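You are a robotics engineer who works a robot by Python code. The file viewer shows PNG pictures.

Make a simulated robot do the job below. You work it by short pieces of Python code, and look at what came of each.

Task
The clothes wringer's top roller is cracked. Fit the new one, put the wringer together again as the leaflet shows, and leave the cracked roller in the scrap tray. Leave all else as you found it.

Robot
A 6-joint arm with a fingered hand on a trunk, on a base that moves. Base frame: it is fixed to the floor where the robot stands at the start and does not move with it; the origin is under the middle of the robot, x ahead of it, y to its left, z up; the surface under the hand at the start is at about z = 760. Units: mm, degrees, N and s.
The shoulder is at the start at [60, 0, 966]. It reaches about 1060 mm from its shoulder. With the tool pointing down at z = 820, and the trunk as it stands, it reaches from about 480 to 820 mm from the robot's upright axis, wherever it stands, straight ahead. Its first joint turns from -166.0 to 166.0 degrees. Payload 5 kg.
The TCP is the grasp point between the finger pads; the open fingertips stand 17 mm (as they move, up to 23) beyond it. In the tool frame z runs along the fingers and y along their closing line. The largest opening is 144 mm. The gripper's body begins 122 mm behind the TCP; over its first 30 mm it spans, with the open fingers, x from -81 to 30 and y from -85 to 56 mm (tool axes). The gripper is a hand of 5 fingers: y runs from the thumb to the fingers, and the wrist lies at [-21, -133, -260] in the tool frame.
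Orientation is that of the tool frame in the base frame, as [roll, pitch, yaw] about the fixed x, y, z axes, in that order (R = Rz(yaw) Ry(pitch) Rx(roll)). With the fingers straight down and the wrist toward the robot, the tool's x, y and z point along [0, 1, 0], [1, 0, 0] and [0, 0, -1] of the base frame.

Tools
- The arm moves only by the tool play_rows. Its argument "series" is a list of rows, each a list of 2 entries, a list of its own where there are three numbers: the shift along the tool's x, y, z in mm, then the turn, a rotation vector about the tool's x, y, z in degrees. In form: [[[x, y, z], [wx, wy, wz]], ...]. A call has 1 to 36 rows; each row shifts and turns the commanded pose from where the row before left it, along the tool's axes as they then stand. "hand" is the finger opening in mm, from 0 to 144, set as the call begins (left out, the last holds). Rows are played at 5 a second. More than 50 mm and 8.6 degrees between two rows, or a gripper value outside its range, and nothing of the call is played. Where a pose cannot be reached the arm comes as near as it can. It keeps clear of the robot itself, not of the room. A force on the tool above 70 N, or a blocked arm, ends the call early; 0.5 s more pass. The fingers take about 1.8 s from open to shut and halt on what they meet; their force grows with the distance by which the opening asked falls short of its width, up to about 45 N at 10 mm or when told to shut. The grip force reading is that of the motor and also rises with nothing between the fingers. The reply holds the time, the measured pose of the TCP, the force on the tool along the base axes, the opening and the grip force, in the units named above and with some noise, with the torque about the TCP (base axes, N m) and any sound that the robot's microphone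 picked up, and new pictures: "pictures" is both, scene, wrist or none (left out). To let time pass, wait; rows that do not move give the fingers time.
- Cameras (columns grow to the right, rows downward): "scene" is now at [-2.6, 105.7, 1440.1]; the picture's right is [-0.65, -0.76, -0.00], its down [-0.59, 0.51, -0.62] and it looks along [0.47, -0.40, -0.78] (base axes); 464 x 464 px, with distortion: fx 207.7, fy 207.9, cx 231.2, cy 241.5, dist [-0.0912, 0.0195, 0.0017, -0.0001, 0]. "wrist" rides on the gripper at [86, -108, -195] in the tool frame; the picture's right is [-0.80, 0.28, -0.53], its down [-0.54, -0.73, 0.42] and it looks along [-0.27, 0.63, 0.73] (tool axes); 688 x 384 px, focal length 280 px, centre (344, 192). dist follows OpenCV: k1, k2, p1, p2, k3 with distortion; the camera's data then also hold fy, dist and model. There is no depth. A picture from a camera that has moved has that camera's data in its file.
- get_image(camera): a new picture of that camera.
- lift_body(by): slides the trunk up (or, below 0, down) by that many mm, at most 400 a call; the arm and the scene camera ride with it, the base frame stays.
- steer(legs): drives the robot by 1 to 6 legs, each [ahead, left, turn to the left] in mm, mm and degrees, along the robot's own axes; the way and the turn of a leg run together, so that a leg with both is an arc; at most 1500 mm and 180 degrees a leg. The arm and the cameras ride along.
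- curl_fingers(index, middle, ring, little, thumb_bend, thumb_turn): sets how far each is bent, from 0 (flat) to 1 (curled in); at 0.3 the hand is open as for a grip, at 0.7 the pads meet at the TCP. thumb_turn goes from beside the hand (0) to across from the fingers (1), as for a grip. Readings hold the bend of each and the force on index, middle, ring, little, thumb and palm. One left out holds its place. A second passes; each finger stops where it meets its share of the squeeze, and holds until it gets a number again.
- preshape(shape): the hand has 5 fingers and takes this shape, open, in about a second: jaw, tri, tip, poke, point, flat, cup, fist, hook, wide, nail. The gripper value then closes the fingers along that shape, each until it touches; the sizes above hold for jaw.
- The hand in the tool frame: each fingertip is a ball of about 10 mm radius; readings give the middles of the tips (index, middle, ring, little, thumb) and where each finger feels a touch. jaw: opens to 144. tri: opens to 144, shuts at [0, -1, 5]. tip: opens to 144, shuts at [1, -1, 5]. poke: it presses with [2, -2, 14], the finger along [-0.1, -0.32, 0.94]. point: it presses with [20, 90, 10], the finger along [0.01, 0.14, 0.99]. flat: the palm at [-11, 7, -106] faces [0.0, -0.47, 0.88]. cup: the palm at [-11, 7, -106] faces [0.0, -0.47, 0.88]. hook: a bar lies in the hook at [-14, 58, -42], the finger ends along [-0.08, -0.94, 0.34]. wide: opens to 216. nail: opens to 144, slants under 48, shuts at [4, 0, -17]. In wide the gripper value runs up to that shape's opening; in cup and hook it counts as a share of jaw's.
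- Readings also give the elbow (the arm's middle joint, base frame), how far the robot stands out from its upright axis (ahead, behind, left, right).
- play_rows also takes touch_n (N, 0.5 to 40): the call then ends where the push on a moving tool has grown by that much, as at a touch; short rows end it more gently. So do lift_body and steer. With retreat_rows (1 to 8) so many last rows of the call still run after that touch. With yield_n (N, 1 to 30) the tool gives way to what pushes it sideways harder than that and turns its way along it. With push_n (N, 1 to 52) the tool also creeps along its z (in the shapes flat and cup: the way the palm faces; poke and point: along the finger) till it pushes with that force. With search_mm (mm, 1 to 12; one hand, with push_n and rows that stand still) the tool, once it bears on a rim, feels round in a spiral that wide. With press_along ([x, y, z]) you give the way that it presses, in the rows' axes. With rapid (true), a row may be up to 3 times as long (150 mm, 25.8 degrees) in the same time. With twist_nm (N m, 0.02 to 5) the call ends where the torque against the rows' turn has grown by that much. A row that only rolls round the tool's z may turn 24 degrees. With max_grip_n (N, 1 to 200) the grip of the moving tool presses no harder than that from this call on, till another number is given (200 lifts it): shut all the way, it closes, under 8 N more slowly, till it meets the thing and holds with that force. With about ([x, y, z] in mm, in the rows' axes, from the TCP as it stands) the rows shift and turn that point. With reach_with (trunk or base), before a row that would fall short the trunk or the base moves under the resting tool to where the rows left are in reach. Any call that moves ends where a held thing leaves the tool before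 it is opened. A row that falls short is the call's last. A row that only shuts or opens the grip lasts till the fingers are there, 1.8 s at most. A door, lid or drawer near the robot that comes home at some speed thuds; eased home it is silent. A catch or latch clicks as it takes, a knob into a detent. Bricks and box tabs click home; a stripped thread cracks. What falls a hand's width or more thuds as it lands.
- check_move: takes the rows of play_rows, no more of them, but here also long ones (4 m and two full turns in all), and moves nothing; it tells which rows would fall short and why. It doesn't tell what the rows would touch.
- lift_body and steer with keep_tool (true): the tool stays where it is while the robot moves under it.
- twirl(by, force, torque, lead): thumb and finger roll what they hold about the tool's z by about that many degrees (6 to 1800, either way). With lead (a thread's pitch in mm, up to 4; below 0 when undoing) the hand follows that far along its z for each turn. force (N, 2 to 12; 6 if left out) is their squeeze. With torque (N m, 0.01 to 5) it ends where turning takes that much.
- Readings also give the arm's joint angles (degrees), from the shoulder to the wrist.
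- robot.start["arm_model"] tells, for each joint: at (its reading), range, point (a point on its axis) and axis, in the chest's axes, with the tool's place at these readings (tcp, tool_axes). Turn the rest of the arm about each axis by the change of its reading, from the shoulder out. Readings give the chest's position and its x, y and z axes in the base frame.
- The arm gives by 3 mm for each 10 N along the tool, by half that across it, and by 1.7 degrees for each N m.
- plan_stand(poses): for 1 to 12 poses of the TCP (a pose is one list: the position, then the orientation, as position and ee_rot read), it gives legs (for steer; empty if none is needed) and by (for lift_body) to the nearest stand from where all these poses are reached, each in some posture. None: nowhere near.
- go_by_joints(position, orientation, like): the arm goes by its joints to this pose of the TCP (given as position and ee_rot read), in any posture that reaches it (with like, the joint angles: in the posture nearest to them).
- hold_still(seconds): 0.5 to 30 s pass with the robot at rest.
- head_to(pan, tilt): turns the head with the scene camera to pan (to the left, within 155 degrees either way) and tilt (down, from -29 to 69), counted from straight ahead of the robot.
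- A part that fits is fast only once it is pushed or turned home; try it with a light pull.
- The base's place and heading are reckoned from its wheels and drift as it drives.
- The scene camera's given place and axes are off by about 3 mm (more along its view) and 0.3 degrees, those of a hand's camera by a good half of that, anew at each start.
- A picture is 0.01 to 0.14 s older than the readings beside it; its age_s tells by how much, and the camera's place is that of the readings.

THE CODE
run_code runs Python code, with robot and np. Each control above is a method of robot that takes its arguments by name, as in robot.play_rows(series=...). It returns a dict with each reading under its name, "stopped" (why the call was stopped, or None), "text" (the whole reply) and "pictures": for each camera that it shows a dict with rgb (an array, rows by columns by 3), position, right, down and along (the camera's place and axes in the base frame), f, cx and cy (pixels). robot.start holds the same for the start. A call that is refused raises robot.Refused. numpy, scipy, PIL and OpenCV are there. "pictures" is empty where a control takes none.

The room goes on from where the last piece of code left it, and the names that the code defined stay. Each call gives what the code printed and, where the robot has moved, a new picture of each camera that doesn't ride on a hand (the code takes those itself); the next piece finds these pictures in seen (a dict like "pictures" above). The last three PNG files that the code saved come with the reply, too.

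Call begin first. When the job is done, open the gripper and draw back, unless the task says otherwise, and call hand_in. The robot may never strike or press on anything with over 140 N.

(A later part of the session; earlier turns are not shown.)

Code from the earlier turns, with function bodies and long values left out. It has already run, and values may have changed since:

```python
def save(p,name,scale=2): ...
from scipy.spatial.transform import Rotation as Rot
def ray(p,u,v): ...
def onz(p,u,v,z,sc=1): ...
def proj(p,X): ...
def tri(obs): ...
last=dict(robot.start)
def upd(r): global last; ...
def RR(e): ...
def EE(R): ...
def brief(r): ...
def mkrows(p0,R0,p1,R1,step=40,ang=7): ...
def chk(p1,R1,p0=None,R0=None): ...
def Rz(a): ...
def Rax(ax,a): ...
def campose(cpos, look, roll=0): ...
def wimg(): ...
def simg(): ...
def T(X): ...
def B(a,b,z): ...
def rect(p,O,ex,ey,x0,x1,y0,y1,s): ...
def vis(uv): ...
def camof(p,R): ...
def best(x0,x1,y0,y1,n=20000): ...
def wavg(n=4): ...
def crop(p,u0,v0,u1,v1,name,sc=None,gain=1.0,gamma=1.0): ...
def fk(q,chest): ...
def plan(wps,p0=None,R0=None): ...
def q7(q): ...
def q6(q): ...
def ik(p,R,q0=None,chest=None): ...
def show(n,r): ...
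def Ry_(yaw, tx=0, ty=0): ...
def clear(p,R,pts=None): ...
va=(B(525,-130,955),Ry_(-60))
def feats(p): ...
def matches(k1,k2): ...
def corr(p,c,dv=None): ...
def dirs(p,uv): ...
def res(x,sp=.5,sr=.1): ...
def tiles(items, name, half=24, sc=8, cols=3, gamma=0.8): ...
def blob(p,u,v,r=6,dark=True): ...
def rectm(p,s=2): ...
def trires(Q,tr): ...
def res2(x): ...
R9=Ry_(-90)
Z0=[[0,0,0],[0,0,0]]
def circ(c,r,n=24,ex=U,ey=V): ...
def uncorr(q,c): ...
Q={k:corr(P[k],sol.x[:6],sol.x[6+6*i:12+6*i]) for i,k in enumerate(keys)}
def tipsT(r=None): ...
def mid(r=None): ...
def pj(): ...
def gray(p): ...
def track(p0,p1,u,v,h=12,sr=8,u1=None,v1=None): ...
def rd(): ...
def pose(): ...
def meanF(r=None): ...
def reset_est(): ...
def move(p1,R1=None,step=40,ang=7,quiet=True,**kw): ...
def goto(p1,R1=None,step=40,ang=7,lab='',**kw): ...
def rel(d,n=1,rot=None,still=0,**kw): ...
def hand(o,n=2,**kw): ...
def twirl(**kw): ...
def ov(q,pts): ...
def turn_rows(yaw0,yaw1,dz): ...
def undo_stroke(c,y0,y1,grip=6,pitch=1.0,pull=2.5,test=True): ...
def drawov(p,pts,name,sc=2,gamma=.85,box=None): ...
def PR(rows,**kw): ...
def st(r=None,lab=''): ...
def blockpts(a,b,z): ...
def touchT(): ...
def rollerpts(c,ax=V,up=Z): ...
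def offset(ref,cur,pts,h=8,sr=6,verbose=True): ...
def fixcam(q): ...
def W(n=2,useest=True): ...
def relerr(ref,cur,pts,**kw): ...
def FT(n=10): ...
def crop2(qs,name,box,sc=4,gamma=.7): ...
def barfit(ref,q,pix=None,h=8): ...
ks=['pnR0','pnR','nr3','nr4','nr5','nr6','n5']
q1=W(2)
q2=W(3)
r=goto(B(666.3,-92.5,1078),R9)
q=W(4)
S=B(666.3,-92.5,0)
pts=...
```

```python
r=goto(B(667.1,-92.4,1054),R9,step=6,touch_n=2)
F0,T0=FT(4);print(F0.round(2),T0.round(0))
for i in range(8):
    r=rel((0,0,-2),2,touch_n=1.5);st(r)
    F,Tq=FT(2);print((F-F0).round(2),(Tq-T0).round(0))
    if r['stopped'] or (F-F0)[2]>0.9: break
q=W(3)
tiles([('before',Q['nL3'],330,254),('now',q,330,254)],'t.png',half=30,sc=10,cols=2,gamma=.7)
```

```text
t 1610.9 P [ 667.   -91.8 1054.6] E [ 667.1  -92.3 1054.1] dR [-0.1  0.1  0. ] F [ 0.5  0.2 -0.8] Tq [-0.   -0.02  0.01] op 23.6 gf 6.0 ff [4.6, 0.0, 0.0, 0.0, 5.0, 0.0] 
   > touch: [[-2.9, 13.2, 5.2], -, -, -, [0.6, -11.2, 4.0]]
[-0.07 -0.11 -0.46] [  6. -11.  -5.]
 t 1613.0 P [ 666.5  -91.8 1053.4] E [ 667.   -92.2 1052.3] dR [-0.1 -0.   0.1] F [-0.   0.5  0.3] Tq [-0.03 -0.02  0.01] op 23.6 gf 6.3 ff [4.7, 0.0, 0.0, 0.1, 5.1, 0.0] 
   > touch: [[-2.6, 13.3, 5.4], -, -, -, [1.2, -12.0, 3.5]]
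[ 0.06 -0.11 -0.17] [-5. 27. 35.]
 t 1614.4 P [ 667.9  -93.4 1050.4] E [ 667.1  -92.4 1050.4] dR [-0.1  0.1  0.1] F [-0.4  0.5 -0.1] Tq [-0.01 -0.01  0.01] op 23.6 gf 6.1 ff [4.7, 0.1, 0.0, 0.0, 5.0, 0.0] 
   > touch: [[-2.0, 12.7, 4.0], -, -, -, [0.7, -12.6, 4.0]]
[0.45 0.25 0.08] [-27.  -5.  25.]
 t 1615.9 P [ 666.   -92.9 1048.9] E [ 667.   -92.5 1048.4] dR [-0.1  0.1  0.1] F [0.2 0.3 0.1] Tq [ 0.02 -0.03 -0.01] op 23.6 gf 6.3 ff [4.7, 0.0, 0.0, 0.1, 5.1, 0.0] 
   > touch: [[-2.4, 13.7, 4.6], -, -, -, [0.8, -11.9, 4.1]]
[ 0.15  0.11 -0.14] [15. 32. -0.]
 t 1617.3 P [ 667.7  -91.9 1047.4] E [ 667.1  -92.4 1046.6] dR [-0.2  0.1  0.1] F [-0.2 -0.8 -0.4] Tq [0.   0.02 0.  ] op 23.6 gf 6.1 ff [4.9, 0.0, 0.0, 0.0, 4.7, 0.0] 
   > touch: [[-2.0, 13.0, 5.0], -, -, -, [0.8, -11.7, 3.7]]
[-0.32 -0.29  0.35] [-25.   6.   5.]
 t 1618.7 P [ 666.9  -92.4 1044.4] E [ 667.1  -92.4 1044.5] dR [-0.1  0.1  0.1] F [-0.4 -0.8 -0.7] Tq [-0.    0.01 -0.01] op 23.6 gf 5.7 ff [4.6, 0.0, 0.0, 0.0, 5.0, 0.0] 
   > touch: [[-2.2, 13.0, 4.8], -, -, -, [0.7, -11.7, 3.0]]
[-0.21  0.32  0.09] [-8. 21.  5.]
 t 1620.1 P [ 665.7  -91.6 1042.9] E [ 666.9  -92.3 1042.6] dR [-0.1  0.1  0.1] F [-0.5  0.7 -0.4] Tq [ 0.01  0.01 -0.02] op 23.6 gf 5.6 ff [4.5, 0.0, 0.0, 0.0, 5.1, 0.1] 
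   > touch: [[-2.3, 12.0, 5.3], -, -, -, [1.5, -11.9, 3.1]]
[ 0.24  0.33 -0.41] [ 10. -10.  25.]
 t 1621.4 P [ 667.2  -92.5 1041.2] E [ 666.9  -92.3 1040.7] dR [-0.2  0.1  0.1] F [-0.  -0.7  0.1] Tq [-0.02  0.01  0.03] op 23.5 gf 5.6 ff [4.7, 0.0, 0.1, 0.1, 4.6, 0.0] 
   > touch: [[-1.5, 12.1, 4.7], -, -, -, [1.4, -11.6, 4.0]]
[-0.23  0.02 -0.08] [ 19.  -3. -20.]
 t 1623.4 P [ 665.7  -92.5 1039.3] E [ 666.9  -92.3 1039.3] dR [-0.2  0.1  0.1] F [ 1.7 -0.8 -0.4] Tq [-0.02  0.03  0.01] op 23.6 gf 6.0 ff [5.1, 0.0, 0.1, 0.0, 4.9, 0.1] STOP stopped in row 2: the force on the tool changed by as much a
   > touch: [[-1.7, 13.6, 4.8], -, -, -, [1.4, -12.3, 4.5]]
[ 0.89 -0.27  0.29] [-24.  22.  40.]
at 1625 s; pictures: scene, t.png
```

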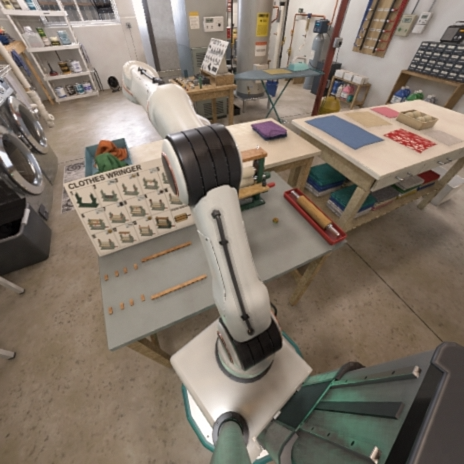

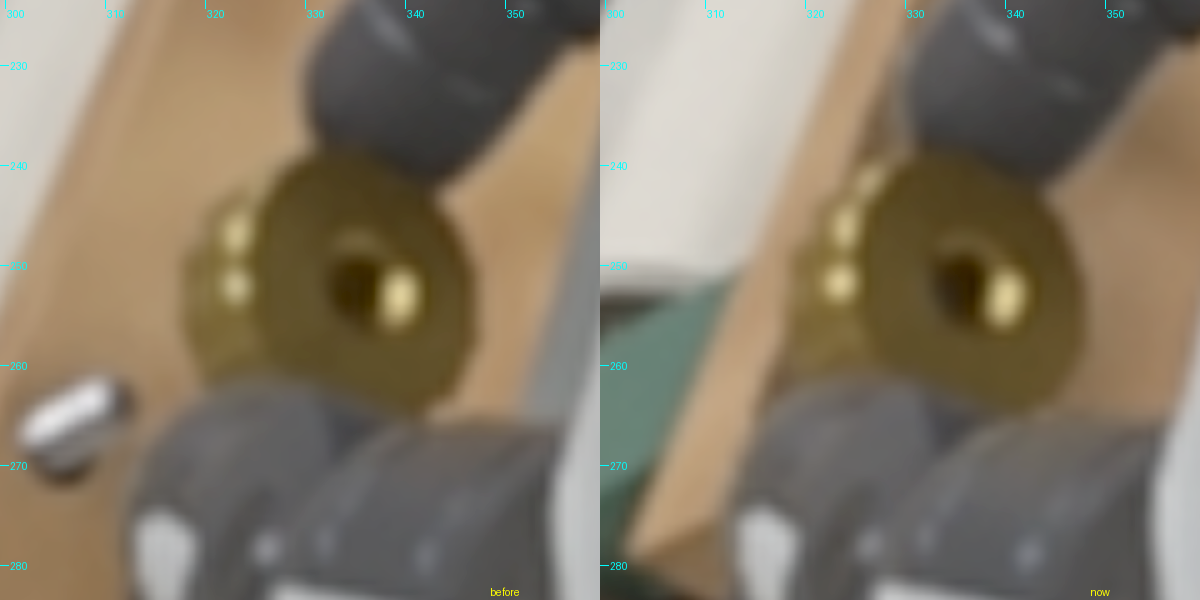

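```python
r=rel((0,0,-0.7),1,still=2);F,Tq=FT(3);print((F-F0).round(2),(Tq-T0).round(0))
hand(0,2,max_grip_n=2);r=hand(36,1);st(r)
cL=np.array([666.4,-92.5,1038.0])
r=goto(B(*cL),R9)
qa=W(2)
r=PR(turn_rows(-90,60,0));r=goto(B(*cL),Ry_(60))
qb=W(2)
tiles([('n5',Q['n5'],333,254),('-90',qa,333,254),('60',qb,333,254)],'t.png',half=26,sc=9,cols=3,gamma=.7)
```

```text
[1.25 0.18 0.25] [-14.   2.  32.]
 t 1628.9 P [ 666.6  -92.4 1038. ] E [ 666.6  -92.4 1038.8] dR [-0.1  0.1  0.1] F [ 0.2 -0.4  0.3] Tq [-0.01 -0.01  0.  ] op 35.5 gf 0.0 ff [0.0, 0.0, 0.0, 0.0, 0.0, 0.0] 
 t 1629.2 P [ 666.5  -92.4 1038. ] E [ 666.4  -92.5 1038. ] dR [-0.1  0.1  0.1] F [ 0.5  0.  -0.2] Tq [-0.    0.01 -0.01] op 35.5 gf 0.1 ff [0.0, 0.1, 0.0, 0.0, 0.0, 0.1] 
 t 1634.2 P [ 666.8  -92.6 1038.3] E [ 666.5  -92.5 1038.1] dR [  0.3  -0.5 150.2] F [-0.   0.5  0.3] Tq [0.   0.   0.01] op 35.5 gf 0.1 ff [0.0, 0.0, 0.1, 0.1, 0.1, 0.0]
at 1635 s; pictures: scene, t.png
```

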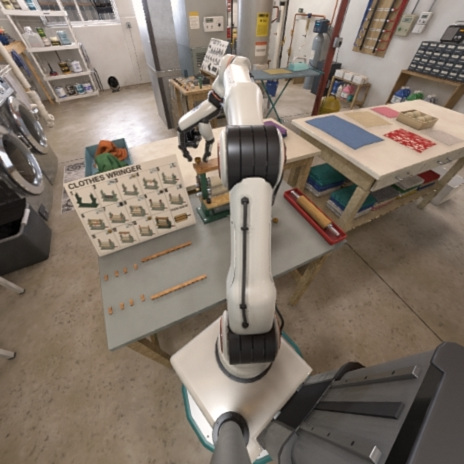

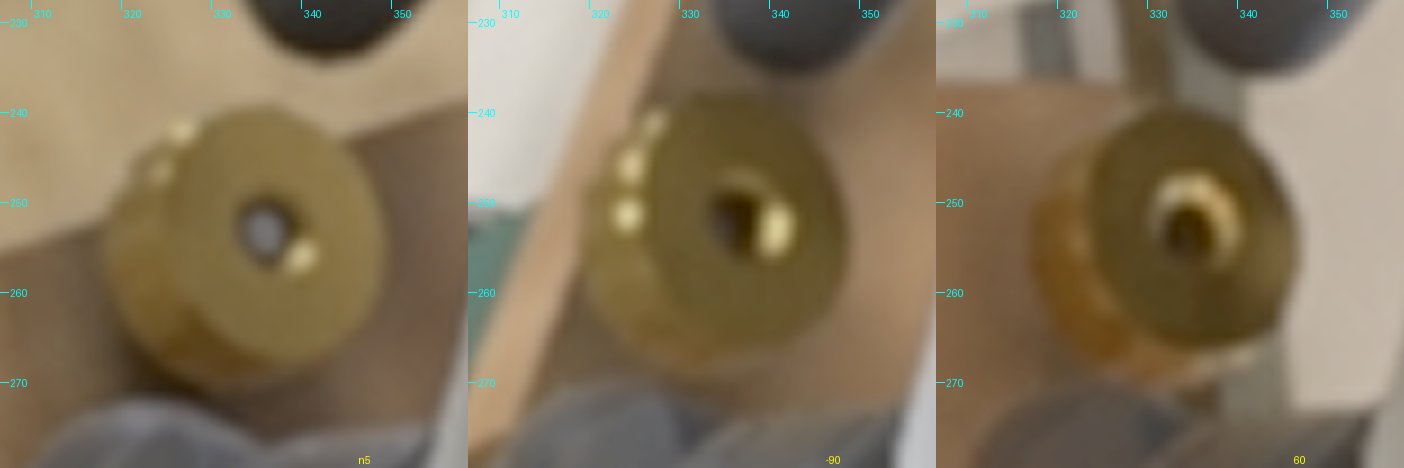

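```python
def do_stroke(c,y0,y1,grip=6,push=0.8,twist=0.12,pull=0,back=True):
    move(B(*c),Ry_(y0))
    hand(0,1,max_grip_n=grip);r=hand(0,2);op=r['opening']
    if push: rel((0,0,-push),1,still=1)
    F0,T0=FT(2)
    dz=(y1-y0)/360
    r=PR(turn_rows(y0,y1,dz)+[Z0]*2,twist_nm=twist);stp=r['stopped']
    F1,T1=FT(3)
    p,R=pose();yaw=y0-np.degrees(Rot.from_matrix(Ry_(y0).T@R).as_rotvec()[2])
    s=f"op {op} F0 {F0.round(1)} F1 {F1.round(1)} Tz {T1[2]:.0f} yaw {yaw:.0f} z {p[2]:.1f} ff {last['finger forces']} stop {stp}"
    if pull and not stp:
        rel((0,0,pull+push),2,still=1);F2,_=FT(3);rel((0,0,-pull),1);s+=f' pull {F2.round(1)}'
    print(s)
    if 'sound' in r['text'].lower() or 'heard' in r['text'].lower(): print(r['text'])
    if stp: return stp,yaw
    hand(36,1)
    if back: PR(turn_rows(y1,y0,0))
    return None,y1
for i in range(3):
    s,yw=do_stroke(cL,60,-85,pull=2 if i==2 else 0)
    if s: break
    cL[2]-=0.4
r=goto(B(*cL),Ry_(60)) if not s else None
qc=W(2)
tiles([('60 before',qb,333,254),('now',qc,333,254)],'t.png',half=26,sc=10,cols=2,gamma=.7)
```

```text
op 17.1 F0 [ 0.8 -1.5  2. ] F1 [-0.2 -2.1  0.2] Tz -3 yaw -85 z 1038.8 ff [7.5, 0.0, 0.1, 0.0, 5.3, 0.0] stop None
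op 19.1 F0 [ 1.9 -1.8  2. ] F1 [ 1.1 -3.2  0.3] Tz -7 yaw -85 z 1036.0 ff [6.9, 0.1, 0.1, 0.1, 3.7, 0.0] stop None
op 18.7 F0 [-0.2  0.3 -0.3] F1 [ 0.4 -3.5  0. ] Tz 33 yaw -85 z 1037.7 ff [7.8, 0.1, 0.1, 0.0, 4.1, 0.0] stop None pull [ 1.5 -4.  -3.2]
 t 1676.8 P [ 665.8  -91.2 1037.1] E [ 666.3  -92.2 1036.9] dR [  0.1  -0.  150.2] F [ 0.2  0.5 -0.1] Tq [-0.01  0.03  0.03] op 35.2 gf 0.0 ff [0.0, 0.1, 0.1, 0.1, 0.0, 0.0]
at 1677 s; pictures: scene, t.png
```

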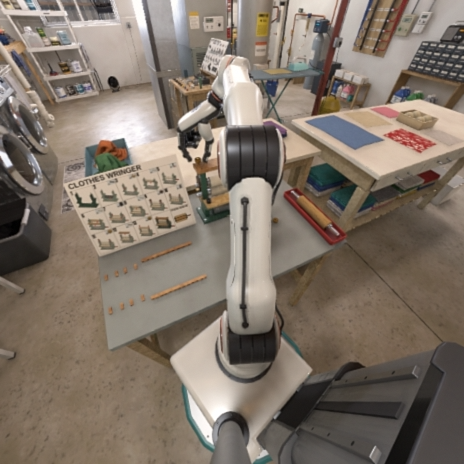

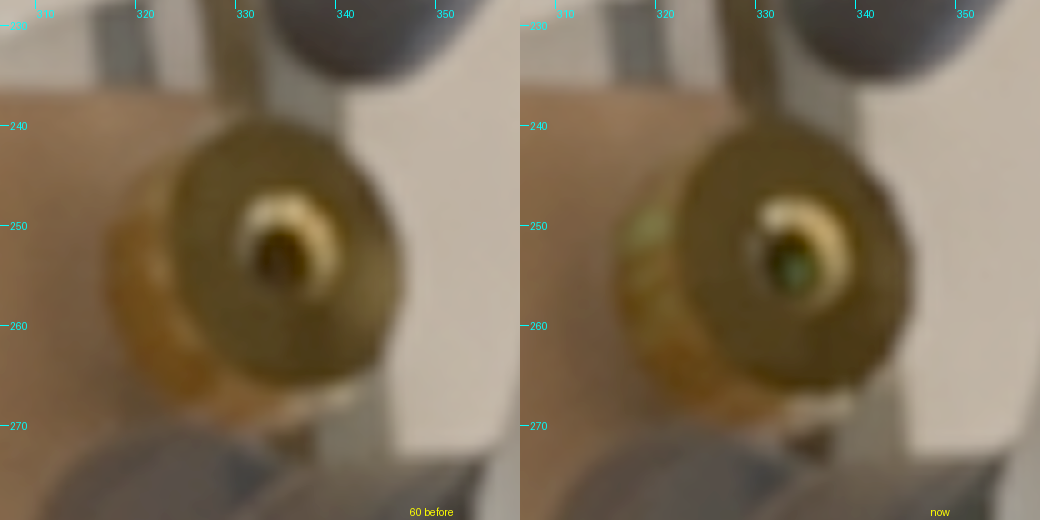

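```python
cL[:2]+=[0.3,-0.9]
for i in range(5):
    s,yw=do_stroke(cL,60,-85,push=0)
    if s: break
    cL[2]=max(cL[2]-0.4,1035.8)
r=goto(B(*cL),Ry_(60)) if not s else None
qd=W(2)
tiles([('60 before',qc,333,254),('now',qd,333,254)],'t.png',half=26,sc=10,cols=2,gamma=.7)
```

```text
op 19.6 F0 [-1.  -1.6 -0.1] F1 [-3.6 -1.6  0.3] Tz 23 yaw -85 z 1036.6 ff [6.4, 0.0, 0.0, 0.0, 5.5, 0.0] stop None
op 19.9 F0 [-0.6 -0.9  0.2] F1 [-3.4 -0.7 -0.1] Tz 13 yaw -85 z 1035.1 ff [5.8, 0.1, 0.0, 0.0, 5.7, 0.0] stop None
op 17.0 F0 [ 0.8  0.6 -0. ] F1 [-3.  -0.9  0.1] Tz 13 yaw -85 z 1035.9 ff [6.7, 0.0, 0.1, 0.1, 6.1, 0.1] stop None
op 18.8 F0 [-0.9 -1.8  0.6] F1 [ 2.7 -2.1 -0.2] Tz 20 yaw -85 z 1036.3 ff [6.7, 0.0, 0.0, 0.1, 4.3, 0.1] stop None
op 19.4 F0 [-1.2 -1.2  0.3] F1 [-0.7 -2.4  0.2] Tz 37 yaw -85 z 1036.1 ff [6.4, 0.0, 0.0, 0.0, 4.4, 0.0] stop None
 t 1738.4 P [ 667.4  -94.1 1035.3] E [ 666.9  -93.6 1035.7] dR [ -0.4  -0.  150.4] F [0.2 0.4 0.2] Tq [-0.01 -0.07 -0.02] op 35.5 gf 0.0 ff [0.1, 0.0, 0.0, 0.0, 0.1, 0.0]
at 1739 s; pictures: scene, t.png
```

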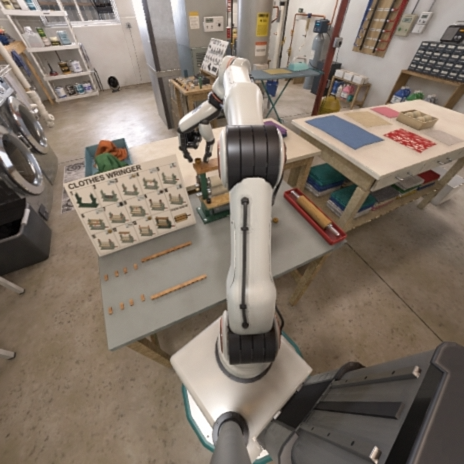

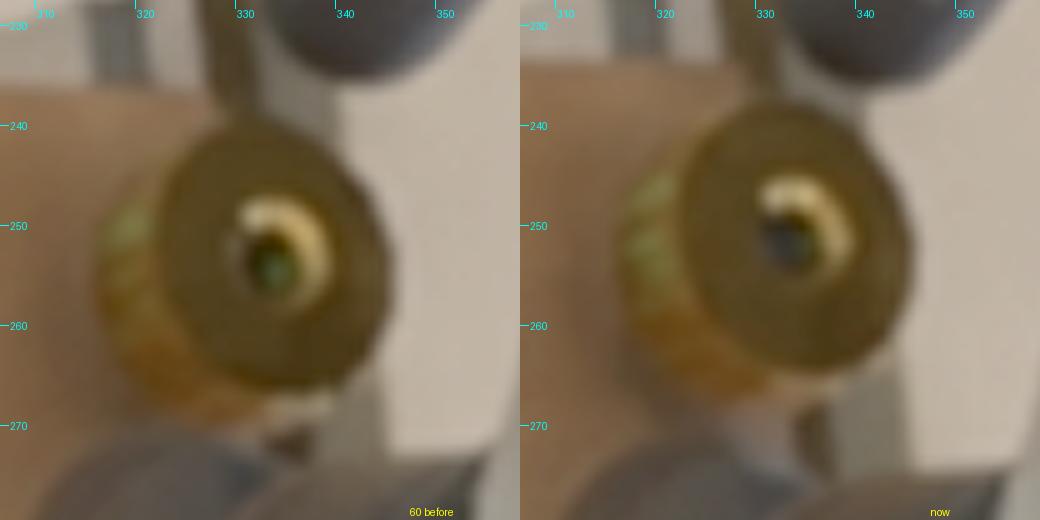

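```python
cL[1]+=0.3
for i in range(5):
    s,yw=do_stroke(cL,60,-85,push=0,twist=0.1)
    if s: break
if not s: goto(B(*cL),Ry_(60))
qe=W(2)
tiles([('60 before',qd,333,254),('now',qe,333,254),('n5',Q['n5'],333,254)],'t.png',half=26,sc=9,cols=3,gamma=.7)
```

```text
op 21.8 F0 [ 0.5 -0.1 -0.2] F1 [-1.2 -2.3  0.2] Tz 23 yaw -85 z 1035.0 ff [6.0, 0.0, 0.1, 0.1, 4.3, 0.0] stop None
op 17.9 F0 [ 0.4 -2.6  0.1] F1 [-1.3 -2.7  0.2] Tz 30 yaw -85 z 1035.1 ff [7.0, 0.0, 0.1, 0.0, 4.5, 0.0] stop None
op 23.2 F0 [ 0.1  0.1 -0.4] F1 [ 2.3 -2.8 -0.3] Tz 77 yaw -85 z 1035.9 ff [7.4, 0.1, 0.0, 0.1, 3.9, 0.0] stop None
op 18.7 F0 [-0.2  0.4  0.1] F1 [ 3.5  1.  -0.4] Tz 57 yaw -85 z 1037.0 ff [7.1, 0.1, 0.0, 0.0, 6.0, 0.0] stop stopped in row 12: the torque grew by the amount asked; the commanded pose is now the measured one
at 1783 s; pictures: scene, t.png
```

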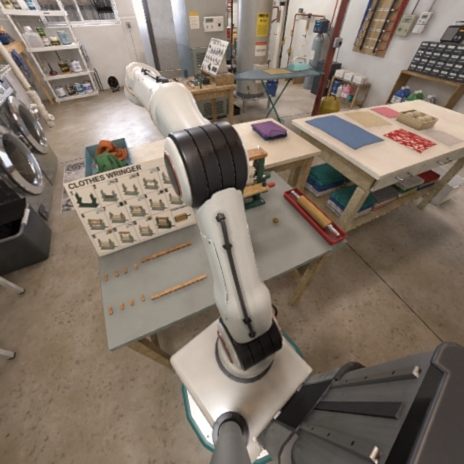

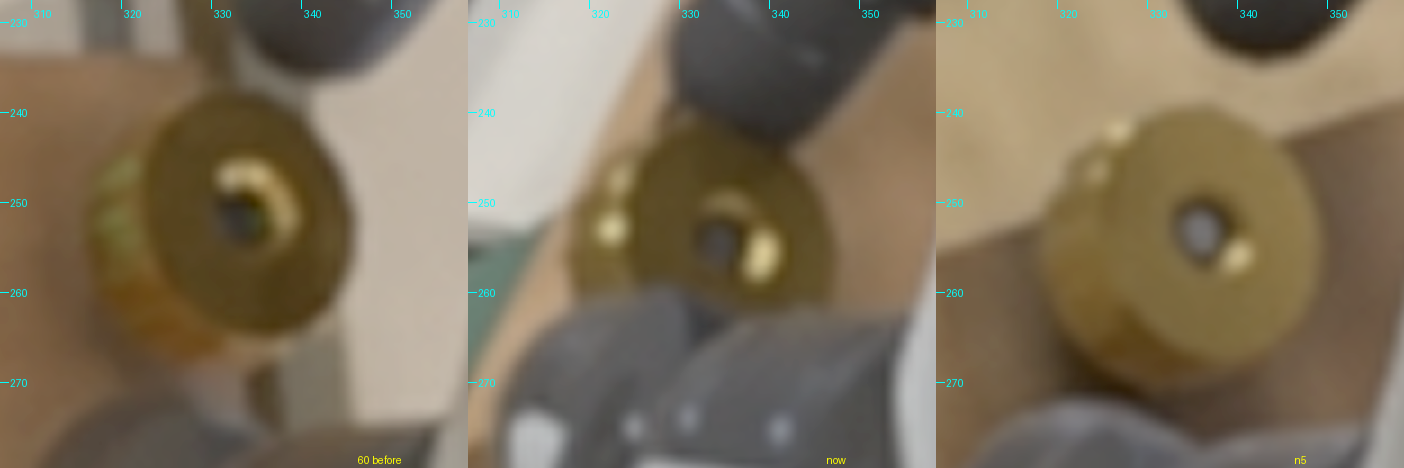

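```python
hand(36,1)
PR(turn_rows(-85,0,0));goto(B(666.7,-93.0,1035.8),Ry_(0))
hand(0,1,max_grip_n=11);r=hand(0,3);st(r)
F,Tq=FT(4);print(F.round(1),Tq.round(0))
y=0
for i in range(10):
    r=PR(turn_rows(y,y-5,0)+[Z0]);y-=5
    F,Tq=FT(3);print(y,F.round(1),Tq.round(0),touchT().round(1).tolist() if False else '',last['finger forces'],last['opening'],[np.round(t,1).tolist() for t in (last['touch'][0],last['touch'][4]) if t is not None])
    if Tq[2]>190: break
print(last['text'])
```

```text
t 1788.0 P [ 666.   -92.7 1036.6] E [ 666.5  -92.9 1036. ] dR [-0.1  0.1 90.1] F [-0.5  0.3 -0.3] Tq [-0.02  0.01 -0.03] op 39.3 gf 0.1 ff [0.0, 0.0, 0.1, 0.0, 0.1, 0.0] 
 t 1791.2 P [ 666.6  -92.9 1036.4] E [ 666.5  -92.9 1036. ] dR [-0.   0.2 90.1] F [0.1 0.6 0.9] Tq [ 0.02  0.01 -0.02] op 22.3 gf 7.8 ff [5.0, 0.0, 0.0, 0.0, 6.2, 0.0] 
   > touch: [[1.3, 11.7, 5.6], -, -, -, [-1.2, -14.5, 4.8]]
[-0.8  0.8  1.6] [ -9.  13. -30.]
-5 [-0.2  1.6  0.2] [  3.  39. -23.]  [9.5, 0.0, 0.1, 0.1, 9.7, 0.1] 23.4 [[2.7, 11.0, 5.2], [-1.7, -14.2, 4.6]]
-10 [-1.1  0.4  0.2] [-16.   9.  40.]  [7.9, 0.1, 0.0, 0.0, 9.1, 0.0] 22.3 [[2.7, 11.3, 4.3], [-1.8, -12.2, 5.2]]
-15 [-2.8 -0.5 -0.1] [-6. 23. 60.]  [7.3, 0.0, 0.0, 0.1, 9.6, 0.0] 22.8 [[2.2, 10.5, 5.8], [-0.8, -14.3, 5.2]]
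-20 [-2.9 -0.1 -0.1] [ -1.  17. 103.]  [8.1, 0.1, 0.0, 0.1, 10.5, 0.1] 23.0 [[0.3, 10.6, 5.0], [0.4, -13.0, 5.0]]
-25 [-2.6  0.3  0.4] [ 24.  51. 143.]  [7.6, 0.1, 0.0, 0.1, 10.4, 0.0] 22.4 [[0.1, 10.8, 5.0], [0.9, -13.7, 5.4]]
-30 [-3.1 -0.1  1.2] [ 21.  37. 167.]  [8.5, 0.0, 0.0, 0.0, 12.1, 0.0] 23.0 [[-0.3, 10.9, 5.1], [0.5, -13.9, 4.7]]
-35 [-3.2 -0.4  0.8] [ 14.  38. 180.]  [8.9, 0.0, 0.1, 0.1, 11.7, 0.0] 23.3 [[-0.6, 11.0, 5.5], [2.1, -13.8, 4.5]]
-40 [-3.6 -0.3  1.4] [ 14.  38. 207.]  [9.1, 0.1, 0.0, 0.0, 12.4, 0.0] 23.4 [[-1.2, 11.3, 4.8], [2.6, -13.5, 5.0]]
time: 1806.1
position: [619.7, -263.3, 1036.5]
ee_rot: [-179.9, -0.1, 35.0]
wrist_force: [-3.5, 0.6, 0.8]
mean force: [-3.77, 0.69, 1.53]
wrist_torque: [0.03, 0.03, 0.21]
opening: 23.4
grip_force: 11.0
shape: tip
bend: [0.65, 1.0, 1.0, 1.0, 0.63, 1.0]
finger forces: [9.1, 0.1, 0.0, 0.0, 12.4, 0.0]
fingertips: [[1.0, 18.6, 4.8], [-12.0, -2.7, -83.2], [-35.6, -6.1, -93.0], [-52.9, -7.2, -100.1], [-0.4, -21.9, 4.0]]
touch: [[-1.2, 11.3, 4.8], -, -, -, [2.6, -13.5, 5.0]]
joint angles: [19.7, 7.0, 0.0, 90.4, -42.4, 63.0, 28.1]
elbow: [138.6, -26.4, 1312.6]
joints allow a turn about the tool's z of: [80.0, -130.0]
trunk travel left (down, up): [-375.0, 215.0]
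robot x, y, heading: [0.5, 0.0, 0.1]
stands out: [677.0, 319.0, 319.0, 341.0]
chest position: [-0.2, -0.2, 966.0]
chest axes: [[1.0, 0.0, -0.0005], [0.0, 1.0, 0.0001], [0.0005, -0.0001, 1.0]]
head pan, tilt: [-40.7, 51.6]
at 1806 s; pictures: scene
```

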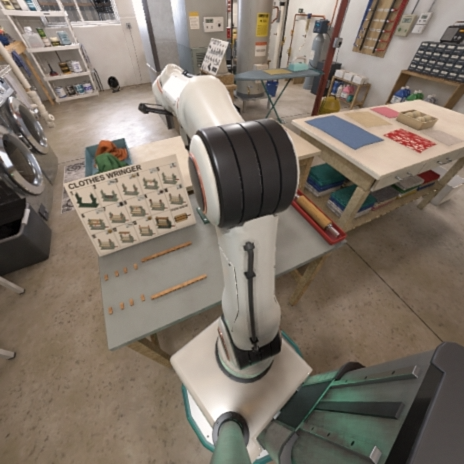

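```python
PR(turn_rows(-40,-28,0));hand(0,2,max_grip_n=3);r=hand(38,1);st(r)
r=rel((0,0,20),3,touch_n=3);st(r)
r=goto(B(666,-93,1085),Ry_(-70))
r=move(B(525,-100,1078),Ry_(-70));r=goto(*va)
Q['a11']=W(3)
ua,va_=np.ravel(proj(Q['a11'],B(660,-93,1020)))[:2]
tiles([('a',Q['a'],ua,va_),('now',Q['a11'],ua,va_)],'t2.png',half=44,sc=8,cols=2,gamma=.7)
hand(36,1,max_grip_n=6)
r=move(B(480,-330,920),R9)
r=goto(Q['pnR']['tp'],R9,step=25)
q=W(3)
tiles([('ref',Q['pnR'],322,258),('now',q,322,258)],'t.png',half=26,sc=10,cols=2,gamma=.65)
print(track(Q['pnR'],q,316,256,10,5))
```

```text
t 1809.2 P [ 668.1  -93.8 1037. ] E [ 666.9  -94.3 1036. ] dR [-0.1 -0.1 61.9] F [-0.8  0.1  0.5] Tq [-0.01 -0.   -0.01] op 39.7 gf 0.1 ff [0.1, 0.1, 0.1, 0.1, 0.0, 0.0] 
 t 1810.5 P [ 666.   -93.3 1056.2] E [ 666.8  -94.1 1056. ] dR [-0.1  0.  61.9] F [ 0.2 -0.3  0.4] Tq [-0.02  0.03  0.01] op 39.9 gf 0.1 ff [0.0, 0.0, 0.0, 0.0, 0.0, 0.0] 
 t 1813.0 P [ 666.3  -91.4 1084. ] E [ 666.1  -92.7 1084.8] dR [ 0.2  0.  20. ] F [0.7 0.1 0. ] Tq [ 0.03  0.01 -0.01] op 39.9 gf 0.1 ff [0.1, 0.0, 0.0, 0.1, 0.0, 0.0] 
 t 1816.9 P [ 524.5 -130.3  954.5] E [ 524.8 -130.1  954.8] dR [-0.   0.1 29.7] F [ 0.3 -0.2  0.2] Tq [0.02 0.03 0.02] op 39.9 gf 0.1 ff [0.0, 0.1, 0.0, 0.1, 0.1, 0.1] 
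 t 1823.1 P [ 469.  -359.8  809.1] E [ 469.3 -359.6  808.5] dR [-0.3  0.1  0.1] F [ 0.5 -0.4 -0.3] Tq [ 0.02  0.01 -0.02] op 37.5 gf 0.0 ff [0.0, 0.0, 0.0, 0.0, 0.0, 0.0] 
[-1.9   0.12]
at 1824 s; pictures: scene, t2.png, t.png
```

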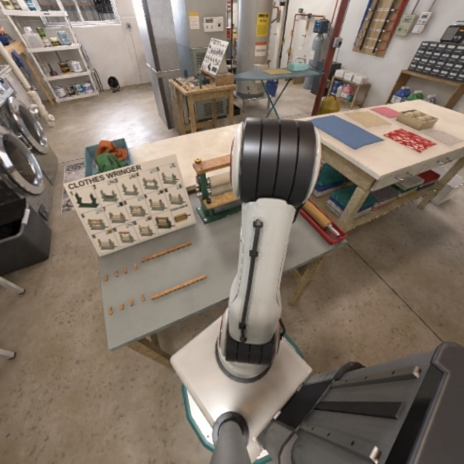

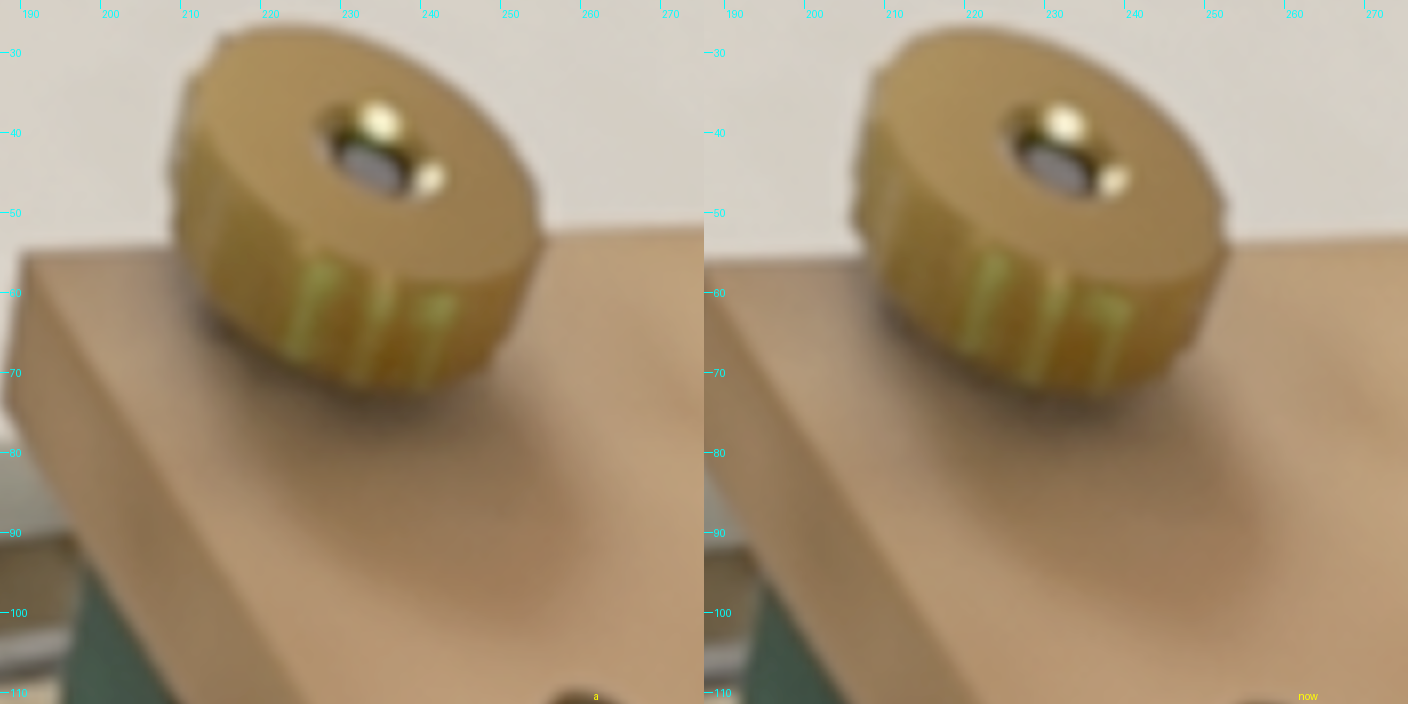

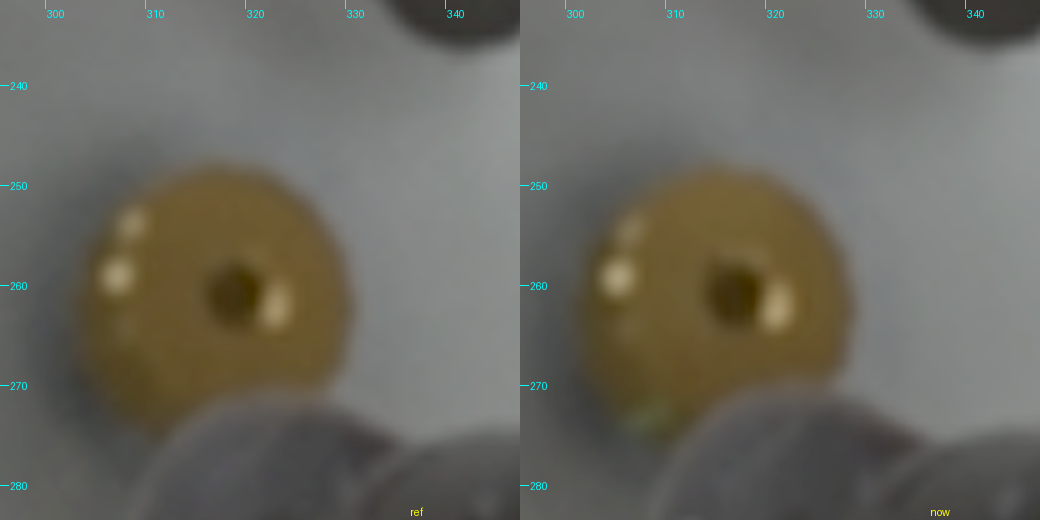

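```python
r=goto(B(470.6,-358.7,790),R9,step=8)
r=goto(B(470.6,-358.7,779),R9,step=3,touch_n=2)
q=W(3);Q['nR1']=q
s=track(Q['pnR0'],q,332,254,12,5);print(s)
tiles([('pnR0',Q['pnR0'],335,254),('now',q,335,254)],'t.png',half=26,sc=9,cols=2,gamma=.65)
```

```text
t 1825.2 P [ 469.3 -358.6  790.4] E [ 470.3 -358.7  790.1] dR [-0.3  0.1  0.1] F [0.  0.  0.6] Tq [-0.02 -0.01  0.  ] op 37.5 gf 0.0 ff [0.0, 0.0, 0.1, 0.0, 0.0, 0.0] 
 t 1826.4 P [ 471.5 -359.5  779.1] E [ 470.8 -358.9  779. ] dR [ 0.  -0.  -0.2] F [-0.  -0.2  0.3] Tq [ 0.04  0.02 -0.01] op 37.5 gf 0.0 ff [0.0, 0.0, 0.1, 0.0, 0.1, 0.0] 
[0.88 0.92]
at 1827 s; pictures: scene, t.png
```

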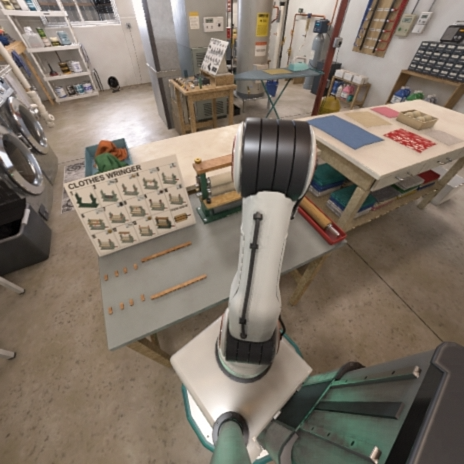

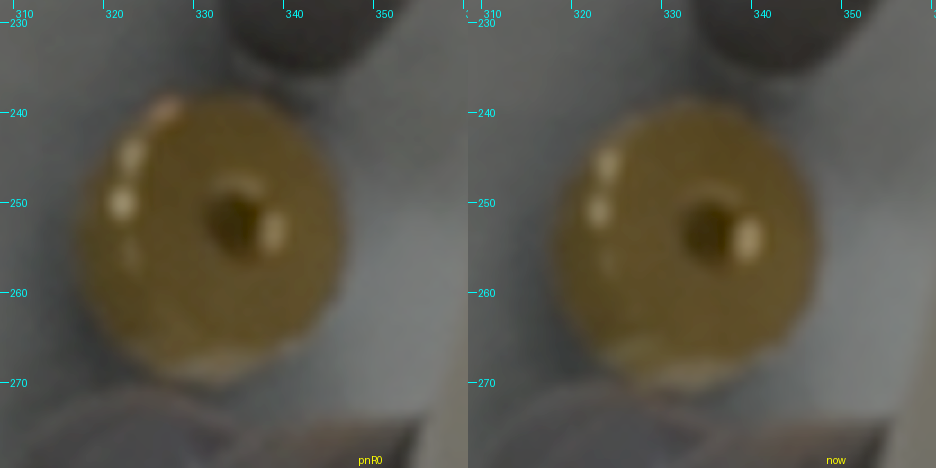

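```python
r=rel((-0.9,0.3,-0.5))
r=hand(0,1,max_grip_n=6);r=hand(0,3);st(r)
q1=W(2)
r=rel((0,0,24),4);st(r)
q2=W(2)
tiles([('left',Q['nL2'],335,254),('held',q1,335,254),('lifted',q2,335,254)],'t.png',half=26,sc=9,cols=3,gamma=.65)
if last['opening']>12 and min(last['finger forces'][0],last['finger forces'][4])>2:
    r=move(B(490,-355,960),R9)
    r=move(B(530,-353,1085),R9)
    r=goto(B(667,-353,1085),R9)
    r=goto(B(667,-353,1078),R9)
    q=W(4);Q['nR3']=q
    S=B(667,-353,0)
    pts=np.vstack([circ(S+B(0,0,1031),3,12),circ(S+B(0,0,1016.8),3,12),circ(q['tp']+B(0,0,-2.6),12,24),[q['tp']+B(0,0,-2.6)]])
    tiles([('now',q,322,260,proj(q,pts)),('left',Q['nL3'],322,260)],'t2.png',half=30,sc=12,cols=2,gamma=.75)
```

```text
t 1830.2 P [ 469.7 -359.4  778.2] E [ 469.8 -358.7  778.4] dR [ 0.  -0.  -0.2] F [-0.  -0.1 -0.2] Tq [-0.01 -0.   -0.01] op 23.4 gf 6.0 ff [4.5, 0.0, 0.0, 0.1, 4.6, 0.0] 
   > touch: [[2.2, 10.2, 4.5], -, -, -, [-0.3, -13.5, 4.5]]
 t 1832.1 P [ 469.6 -359.4  802.5] E [ 469.8 -358.8  802.5] dR [-0.  -0.1 -0.2] F [ 0.5  1.  -0.6] Tq [-0.01 -0.    0.02] op 23.4 gf 6.0 ff [4.6, 0.0, 0.1, 0.0, 4.4, 0.1] 
   > touch: [[1.9, 9.9, 5.3], -, -, -, [0.0, -13.9, 3.7]]
 t 1838.4 P [ 666.9 -353.2 1085.8] E [ 667.  -353.1 1085.2] dR [0.1 0.1 0.2] F [-0.7  0.2 -1. ] Tq [-0.04 -0.02 -0.01] op 23.0 gf 6.3 ff [4.0, 0.0, 0.0, 0.0, 4.1, 0.0] 
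   > touch: [[1.3, 10.6, 4.9], -, -, -, [-0.3, -13.3, 4.0]]
 t 1839.4 P [ 667.2 -352.6 1078.1] E [ 667.  -352.9 1078. ] dR [ 0.  -0.1  0. ] F [ 0.3  0.1 -0.4] Tq [-0.02  0.01  0.01] op 22.2 gf 6.2 ff [5.1, 0.0, 0.1, 0.1, 5.2, 0.1] 
   > touch: [[0.8, 10.5, 5.2], -, -, -, [-0.2, -12.9, 3.6]]
at 1841 s; pictures: scene, t.png, t2.png
```

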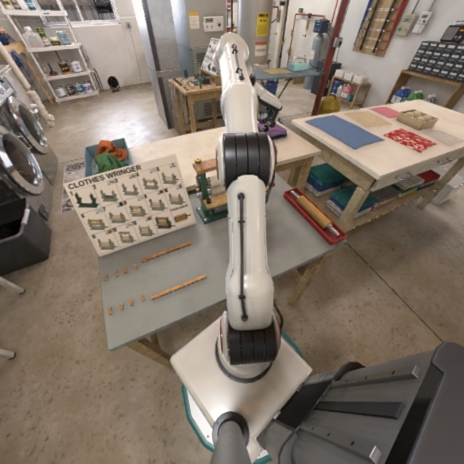

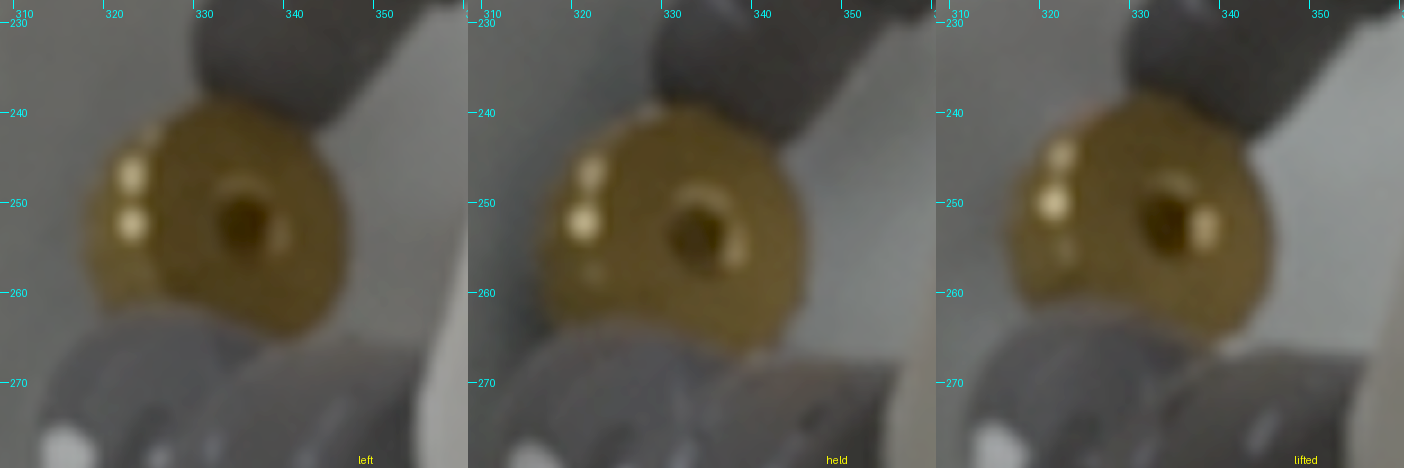

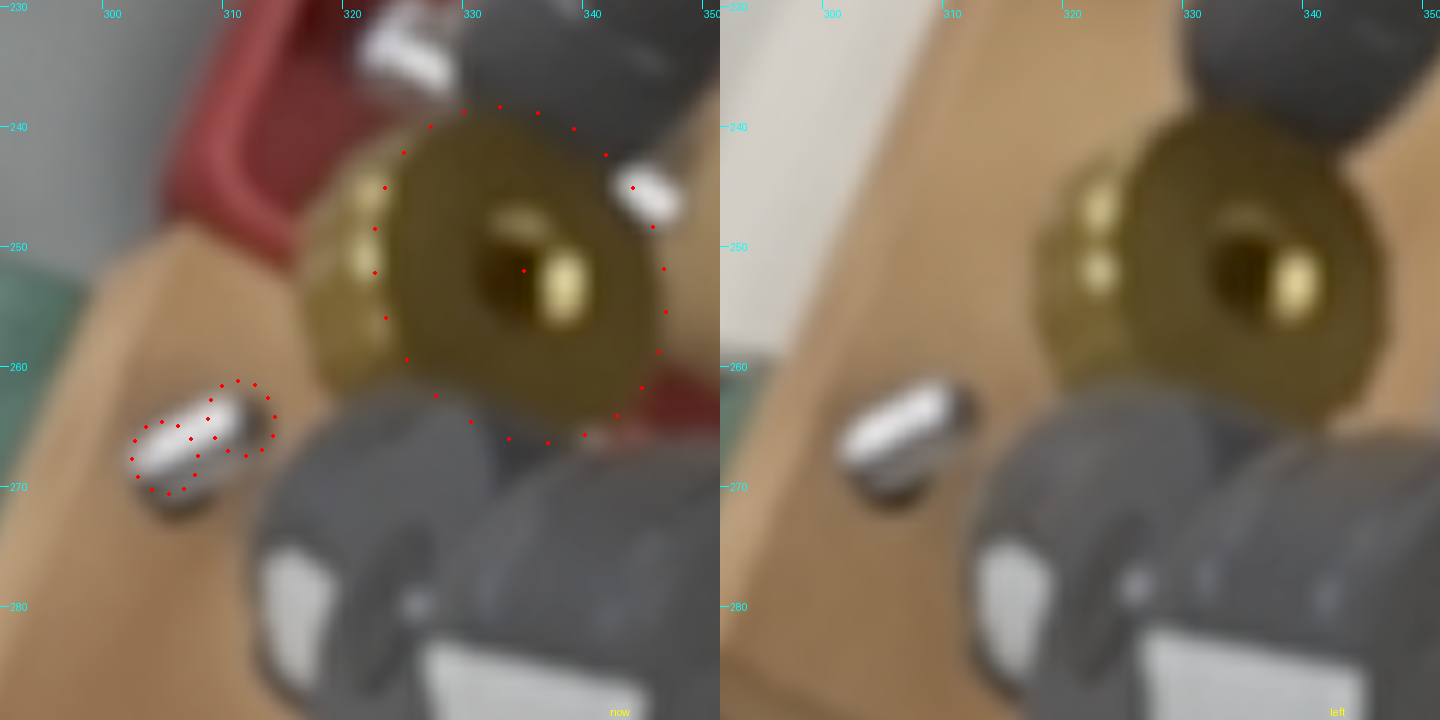

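```python
r=goto(B(666.2,-353.2,1054),R9,step=6,touch_n=2)
F0,T0=FT(4);print(F0.round(2),T0.round(0))
for i in range(8):
    r=rel((0,0,-2),2,touch_n=1.5);st(r)
    F,Tq=FT(2);print((F-F0).round(2),(Tq-T0).round(0))
    if r['stopped'] or (F-F0)[2]>0.9: break
q=W(3)
tiles([('before',Q['nR3'],330,254),('now',q,330,254)],'t.png',half=30,sc=10,cols=2,gamma=.7)
```

```text
t 1842.1 P [ 666.5 -353.6 1054.9] E [ 666.3 -353.3 1054.2] dR [ 0.  -0.1  0. ] F [ 0.   0.  -0.3] Tq [-0.01 -0.    0.  ] op 22.3 gf 5.9 ff [5.0, 0.0, 0.0, 0.0, 5.2, 0.0] 
   > touch: [[0.2, 11.1, 4.9], -, -, -, [0.0, -12.6, 3.9]]
[ 0.07  0.06 -0.43] [-11.  31.  -5.]
 t 1844.2 P [ 665.6 -354.2 1051.7] E [ 666.1 -353.4 1052.1] dR [ 0.  -0.1  0. ] F [ 0.5 -0.9 -1.2] Tq [ 0.   -0.01  0.02] op 22.3 gf 6.0 ff [5.2, 0.1, 0.0, 0.1, 5.1, 0.0] 
   > touch: [[1.2, 11.4, 5.2], -, -, -, [-0.2, -12.2, 4.1]]
[-0.   -0.15 -0.29] [-23. -19.  -0.]
 t 1845.6 P [ 666.6 -353.7 1049.7] E [ 666.2 -353.5 1050. ] dR [ 0.  -0.1  0. ] F [ 0.3 -0.1 -0.1] Tq [ 0.03 -0.    0.  ] op 22.3 gf 6.1 ff [5.1, 0.0, 0.0, 0.0, 5.1, 0.0] 
   > touch: [[0.7, 10.6, 5.3], -, -, -, [0.4, -13.6, 3.8]]
[-0.02  0.1  -0.22] [  9. -42. -20.]
 t 1846.8 P [ 667.  -354.9 1048.6] E [ 666.3 -353.7 1048.1] dR [ 0.  -0.1  0. ] F [ 0.2 -0.6 -1. ] Tq [-0.02 -0.01  0.  ] op 22.3 gf 5.6 ff [5.1, 0.0, 0.1, 0.0, 5.1, 0.0] 
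   > touch: [[1.6, 11.1, 5.0], -, -, -, [-0.6, -12.9, 4.1]]
[ 0.39 -0.27 -0.19] [  9. -42.  -0.]
 t 1848.3 P [ 667.1 -354.2 1044.8] E [ 666.4 -353.7 1045.9] dR [ 0.  -0.1  0. ] F [ 0.2 -0.5 -0.4] Tq [-0.02  0.01  0.  ] op 22.3 gf 5.8 ff [5.1, 0.1, 0.0, 0.0, 5.1, 0.0] 
   > touch: [[0.7, 11.2, 4.5], -, -, -, [-0.3, -12.8, 3.4]]
[-0.13  0.1   0.09] [ -4. -35.  35.]
 t 1849.9 P [ 666.  -354.7 1043.4] E [ 666.4 -353.8 1043.9] dR [ 0.  -0.1  0. ] F [-0.5  0.1 -0.2] Tq [ 0.01 -0.01 -0.01] op 21.5 gf 5.9 ff [4.5, 0.0, 0.0, 0.0, 4.6, 0.0] 
   > touch: [[0.2, 11.2, 5.5], -, -, -, [0.5, -12.4, 3.4]]
[-0.41  0.06 -0.14] [ 23. -38.  30.]
 t 1851.1 P [ 667.7 -354.7 1042.3] E [ 666.5 -353.9 1041.9] dR [ 0.  -0.1  0. ] F [ 0.1  0.4 -1. ] Tq [0.03 0.02 0.01] op 21.7 gf 5.3 ff [5.2, 0.1, 0.0, 0.0, 5.2, 0.0] 
   > touch: [[1.3, 10.9, 5.5], -, -, -, [-0.4, -13.7, 3.6]]
[-0.13  0.27 -0.05] [ 11. -51. -10.]
 t 1852.6 P [ 667.3 -353.9 1040.1] E [ 666.6 -353.9 1039.9] dR [ 0.  -0.1  0. ] F [ 0.   0.  -0.4] Tq [0.01 0.   0.03] op 21.7 gf 6.2 ff [5.0, 0.1, 0.0, 0.0, 5.2, 0.0] 
   > touch: [[1.2, 11.1, 5.4], -, -, -, [0.5, -13.2, 3.4]]
[-0.67  0.11  0.17] [ -2. -39.  20.]
 t 1853.9 P [ 665.7 -354.2 1038.1] E [ 666.5 -354.  1038. ] dR [ 0.  -0.1  0. ] F [0.  1.1 0.4] Tq [ 0.01  0.02 -0.05] op 21.7 gf 6.1 ff [5.1, 0.0, 0.0, 0.0, 5.4, 0.0] 
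   > touch: [[1.4, 10.6, 6.2], -, -, -, [0.0, -13.1, 4.5]]
[-0.73 -0.1   1.16] [ 16. -29.  -0.]
at 1855 s; pictures: scene, t.png
```

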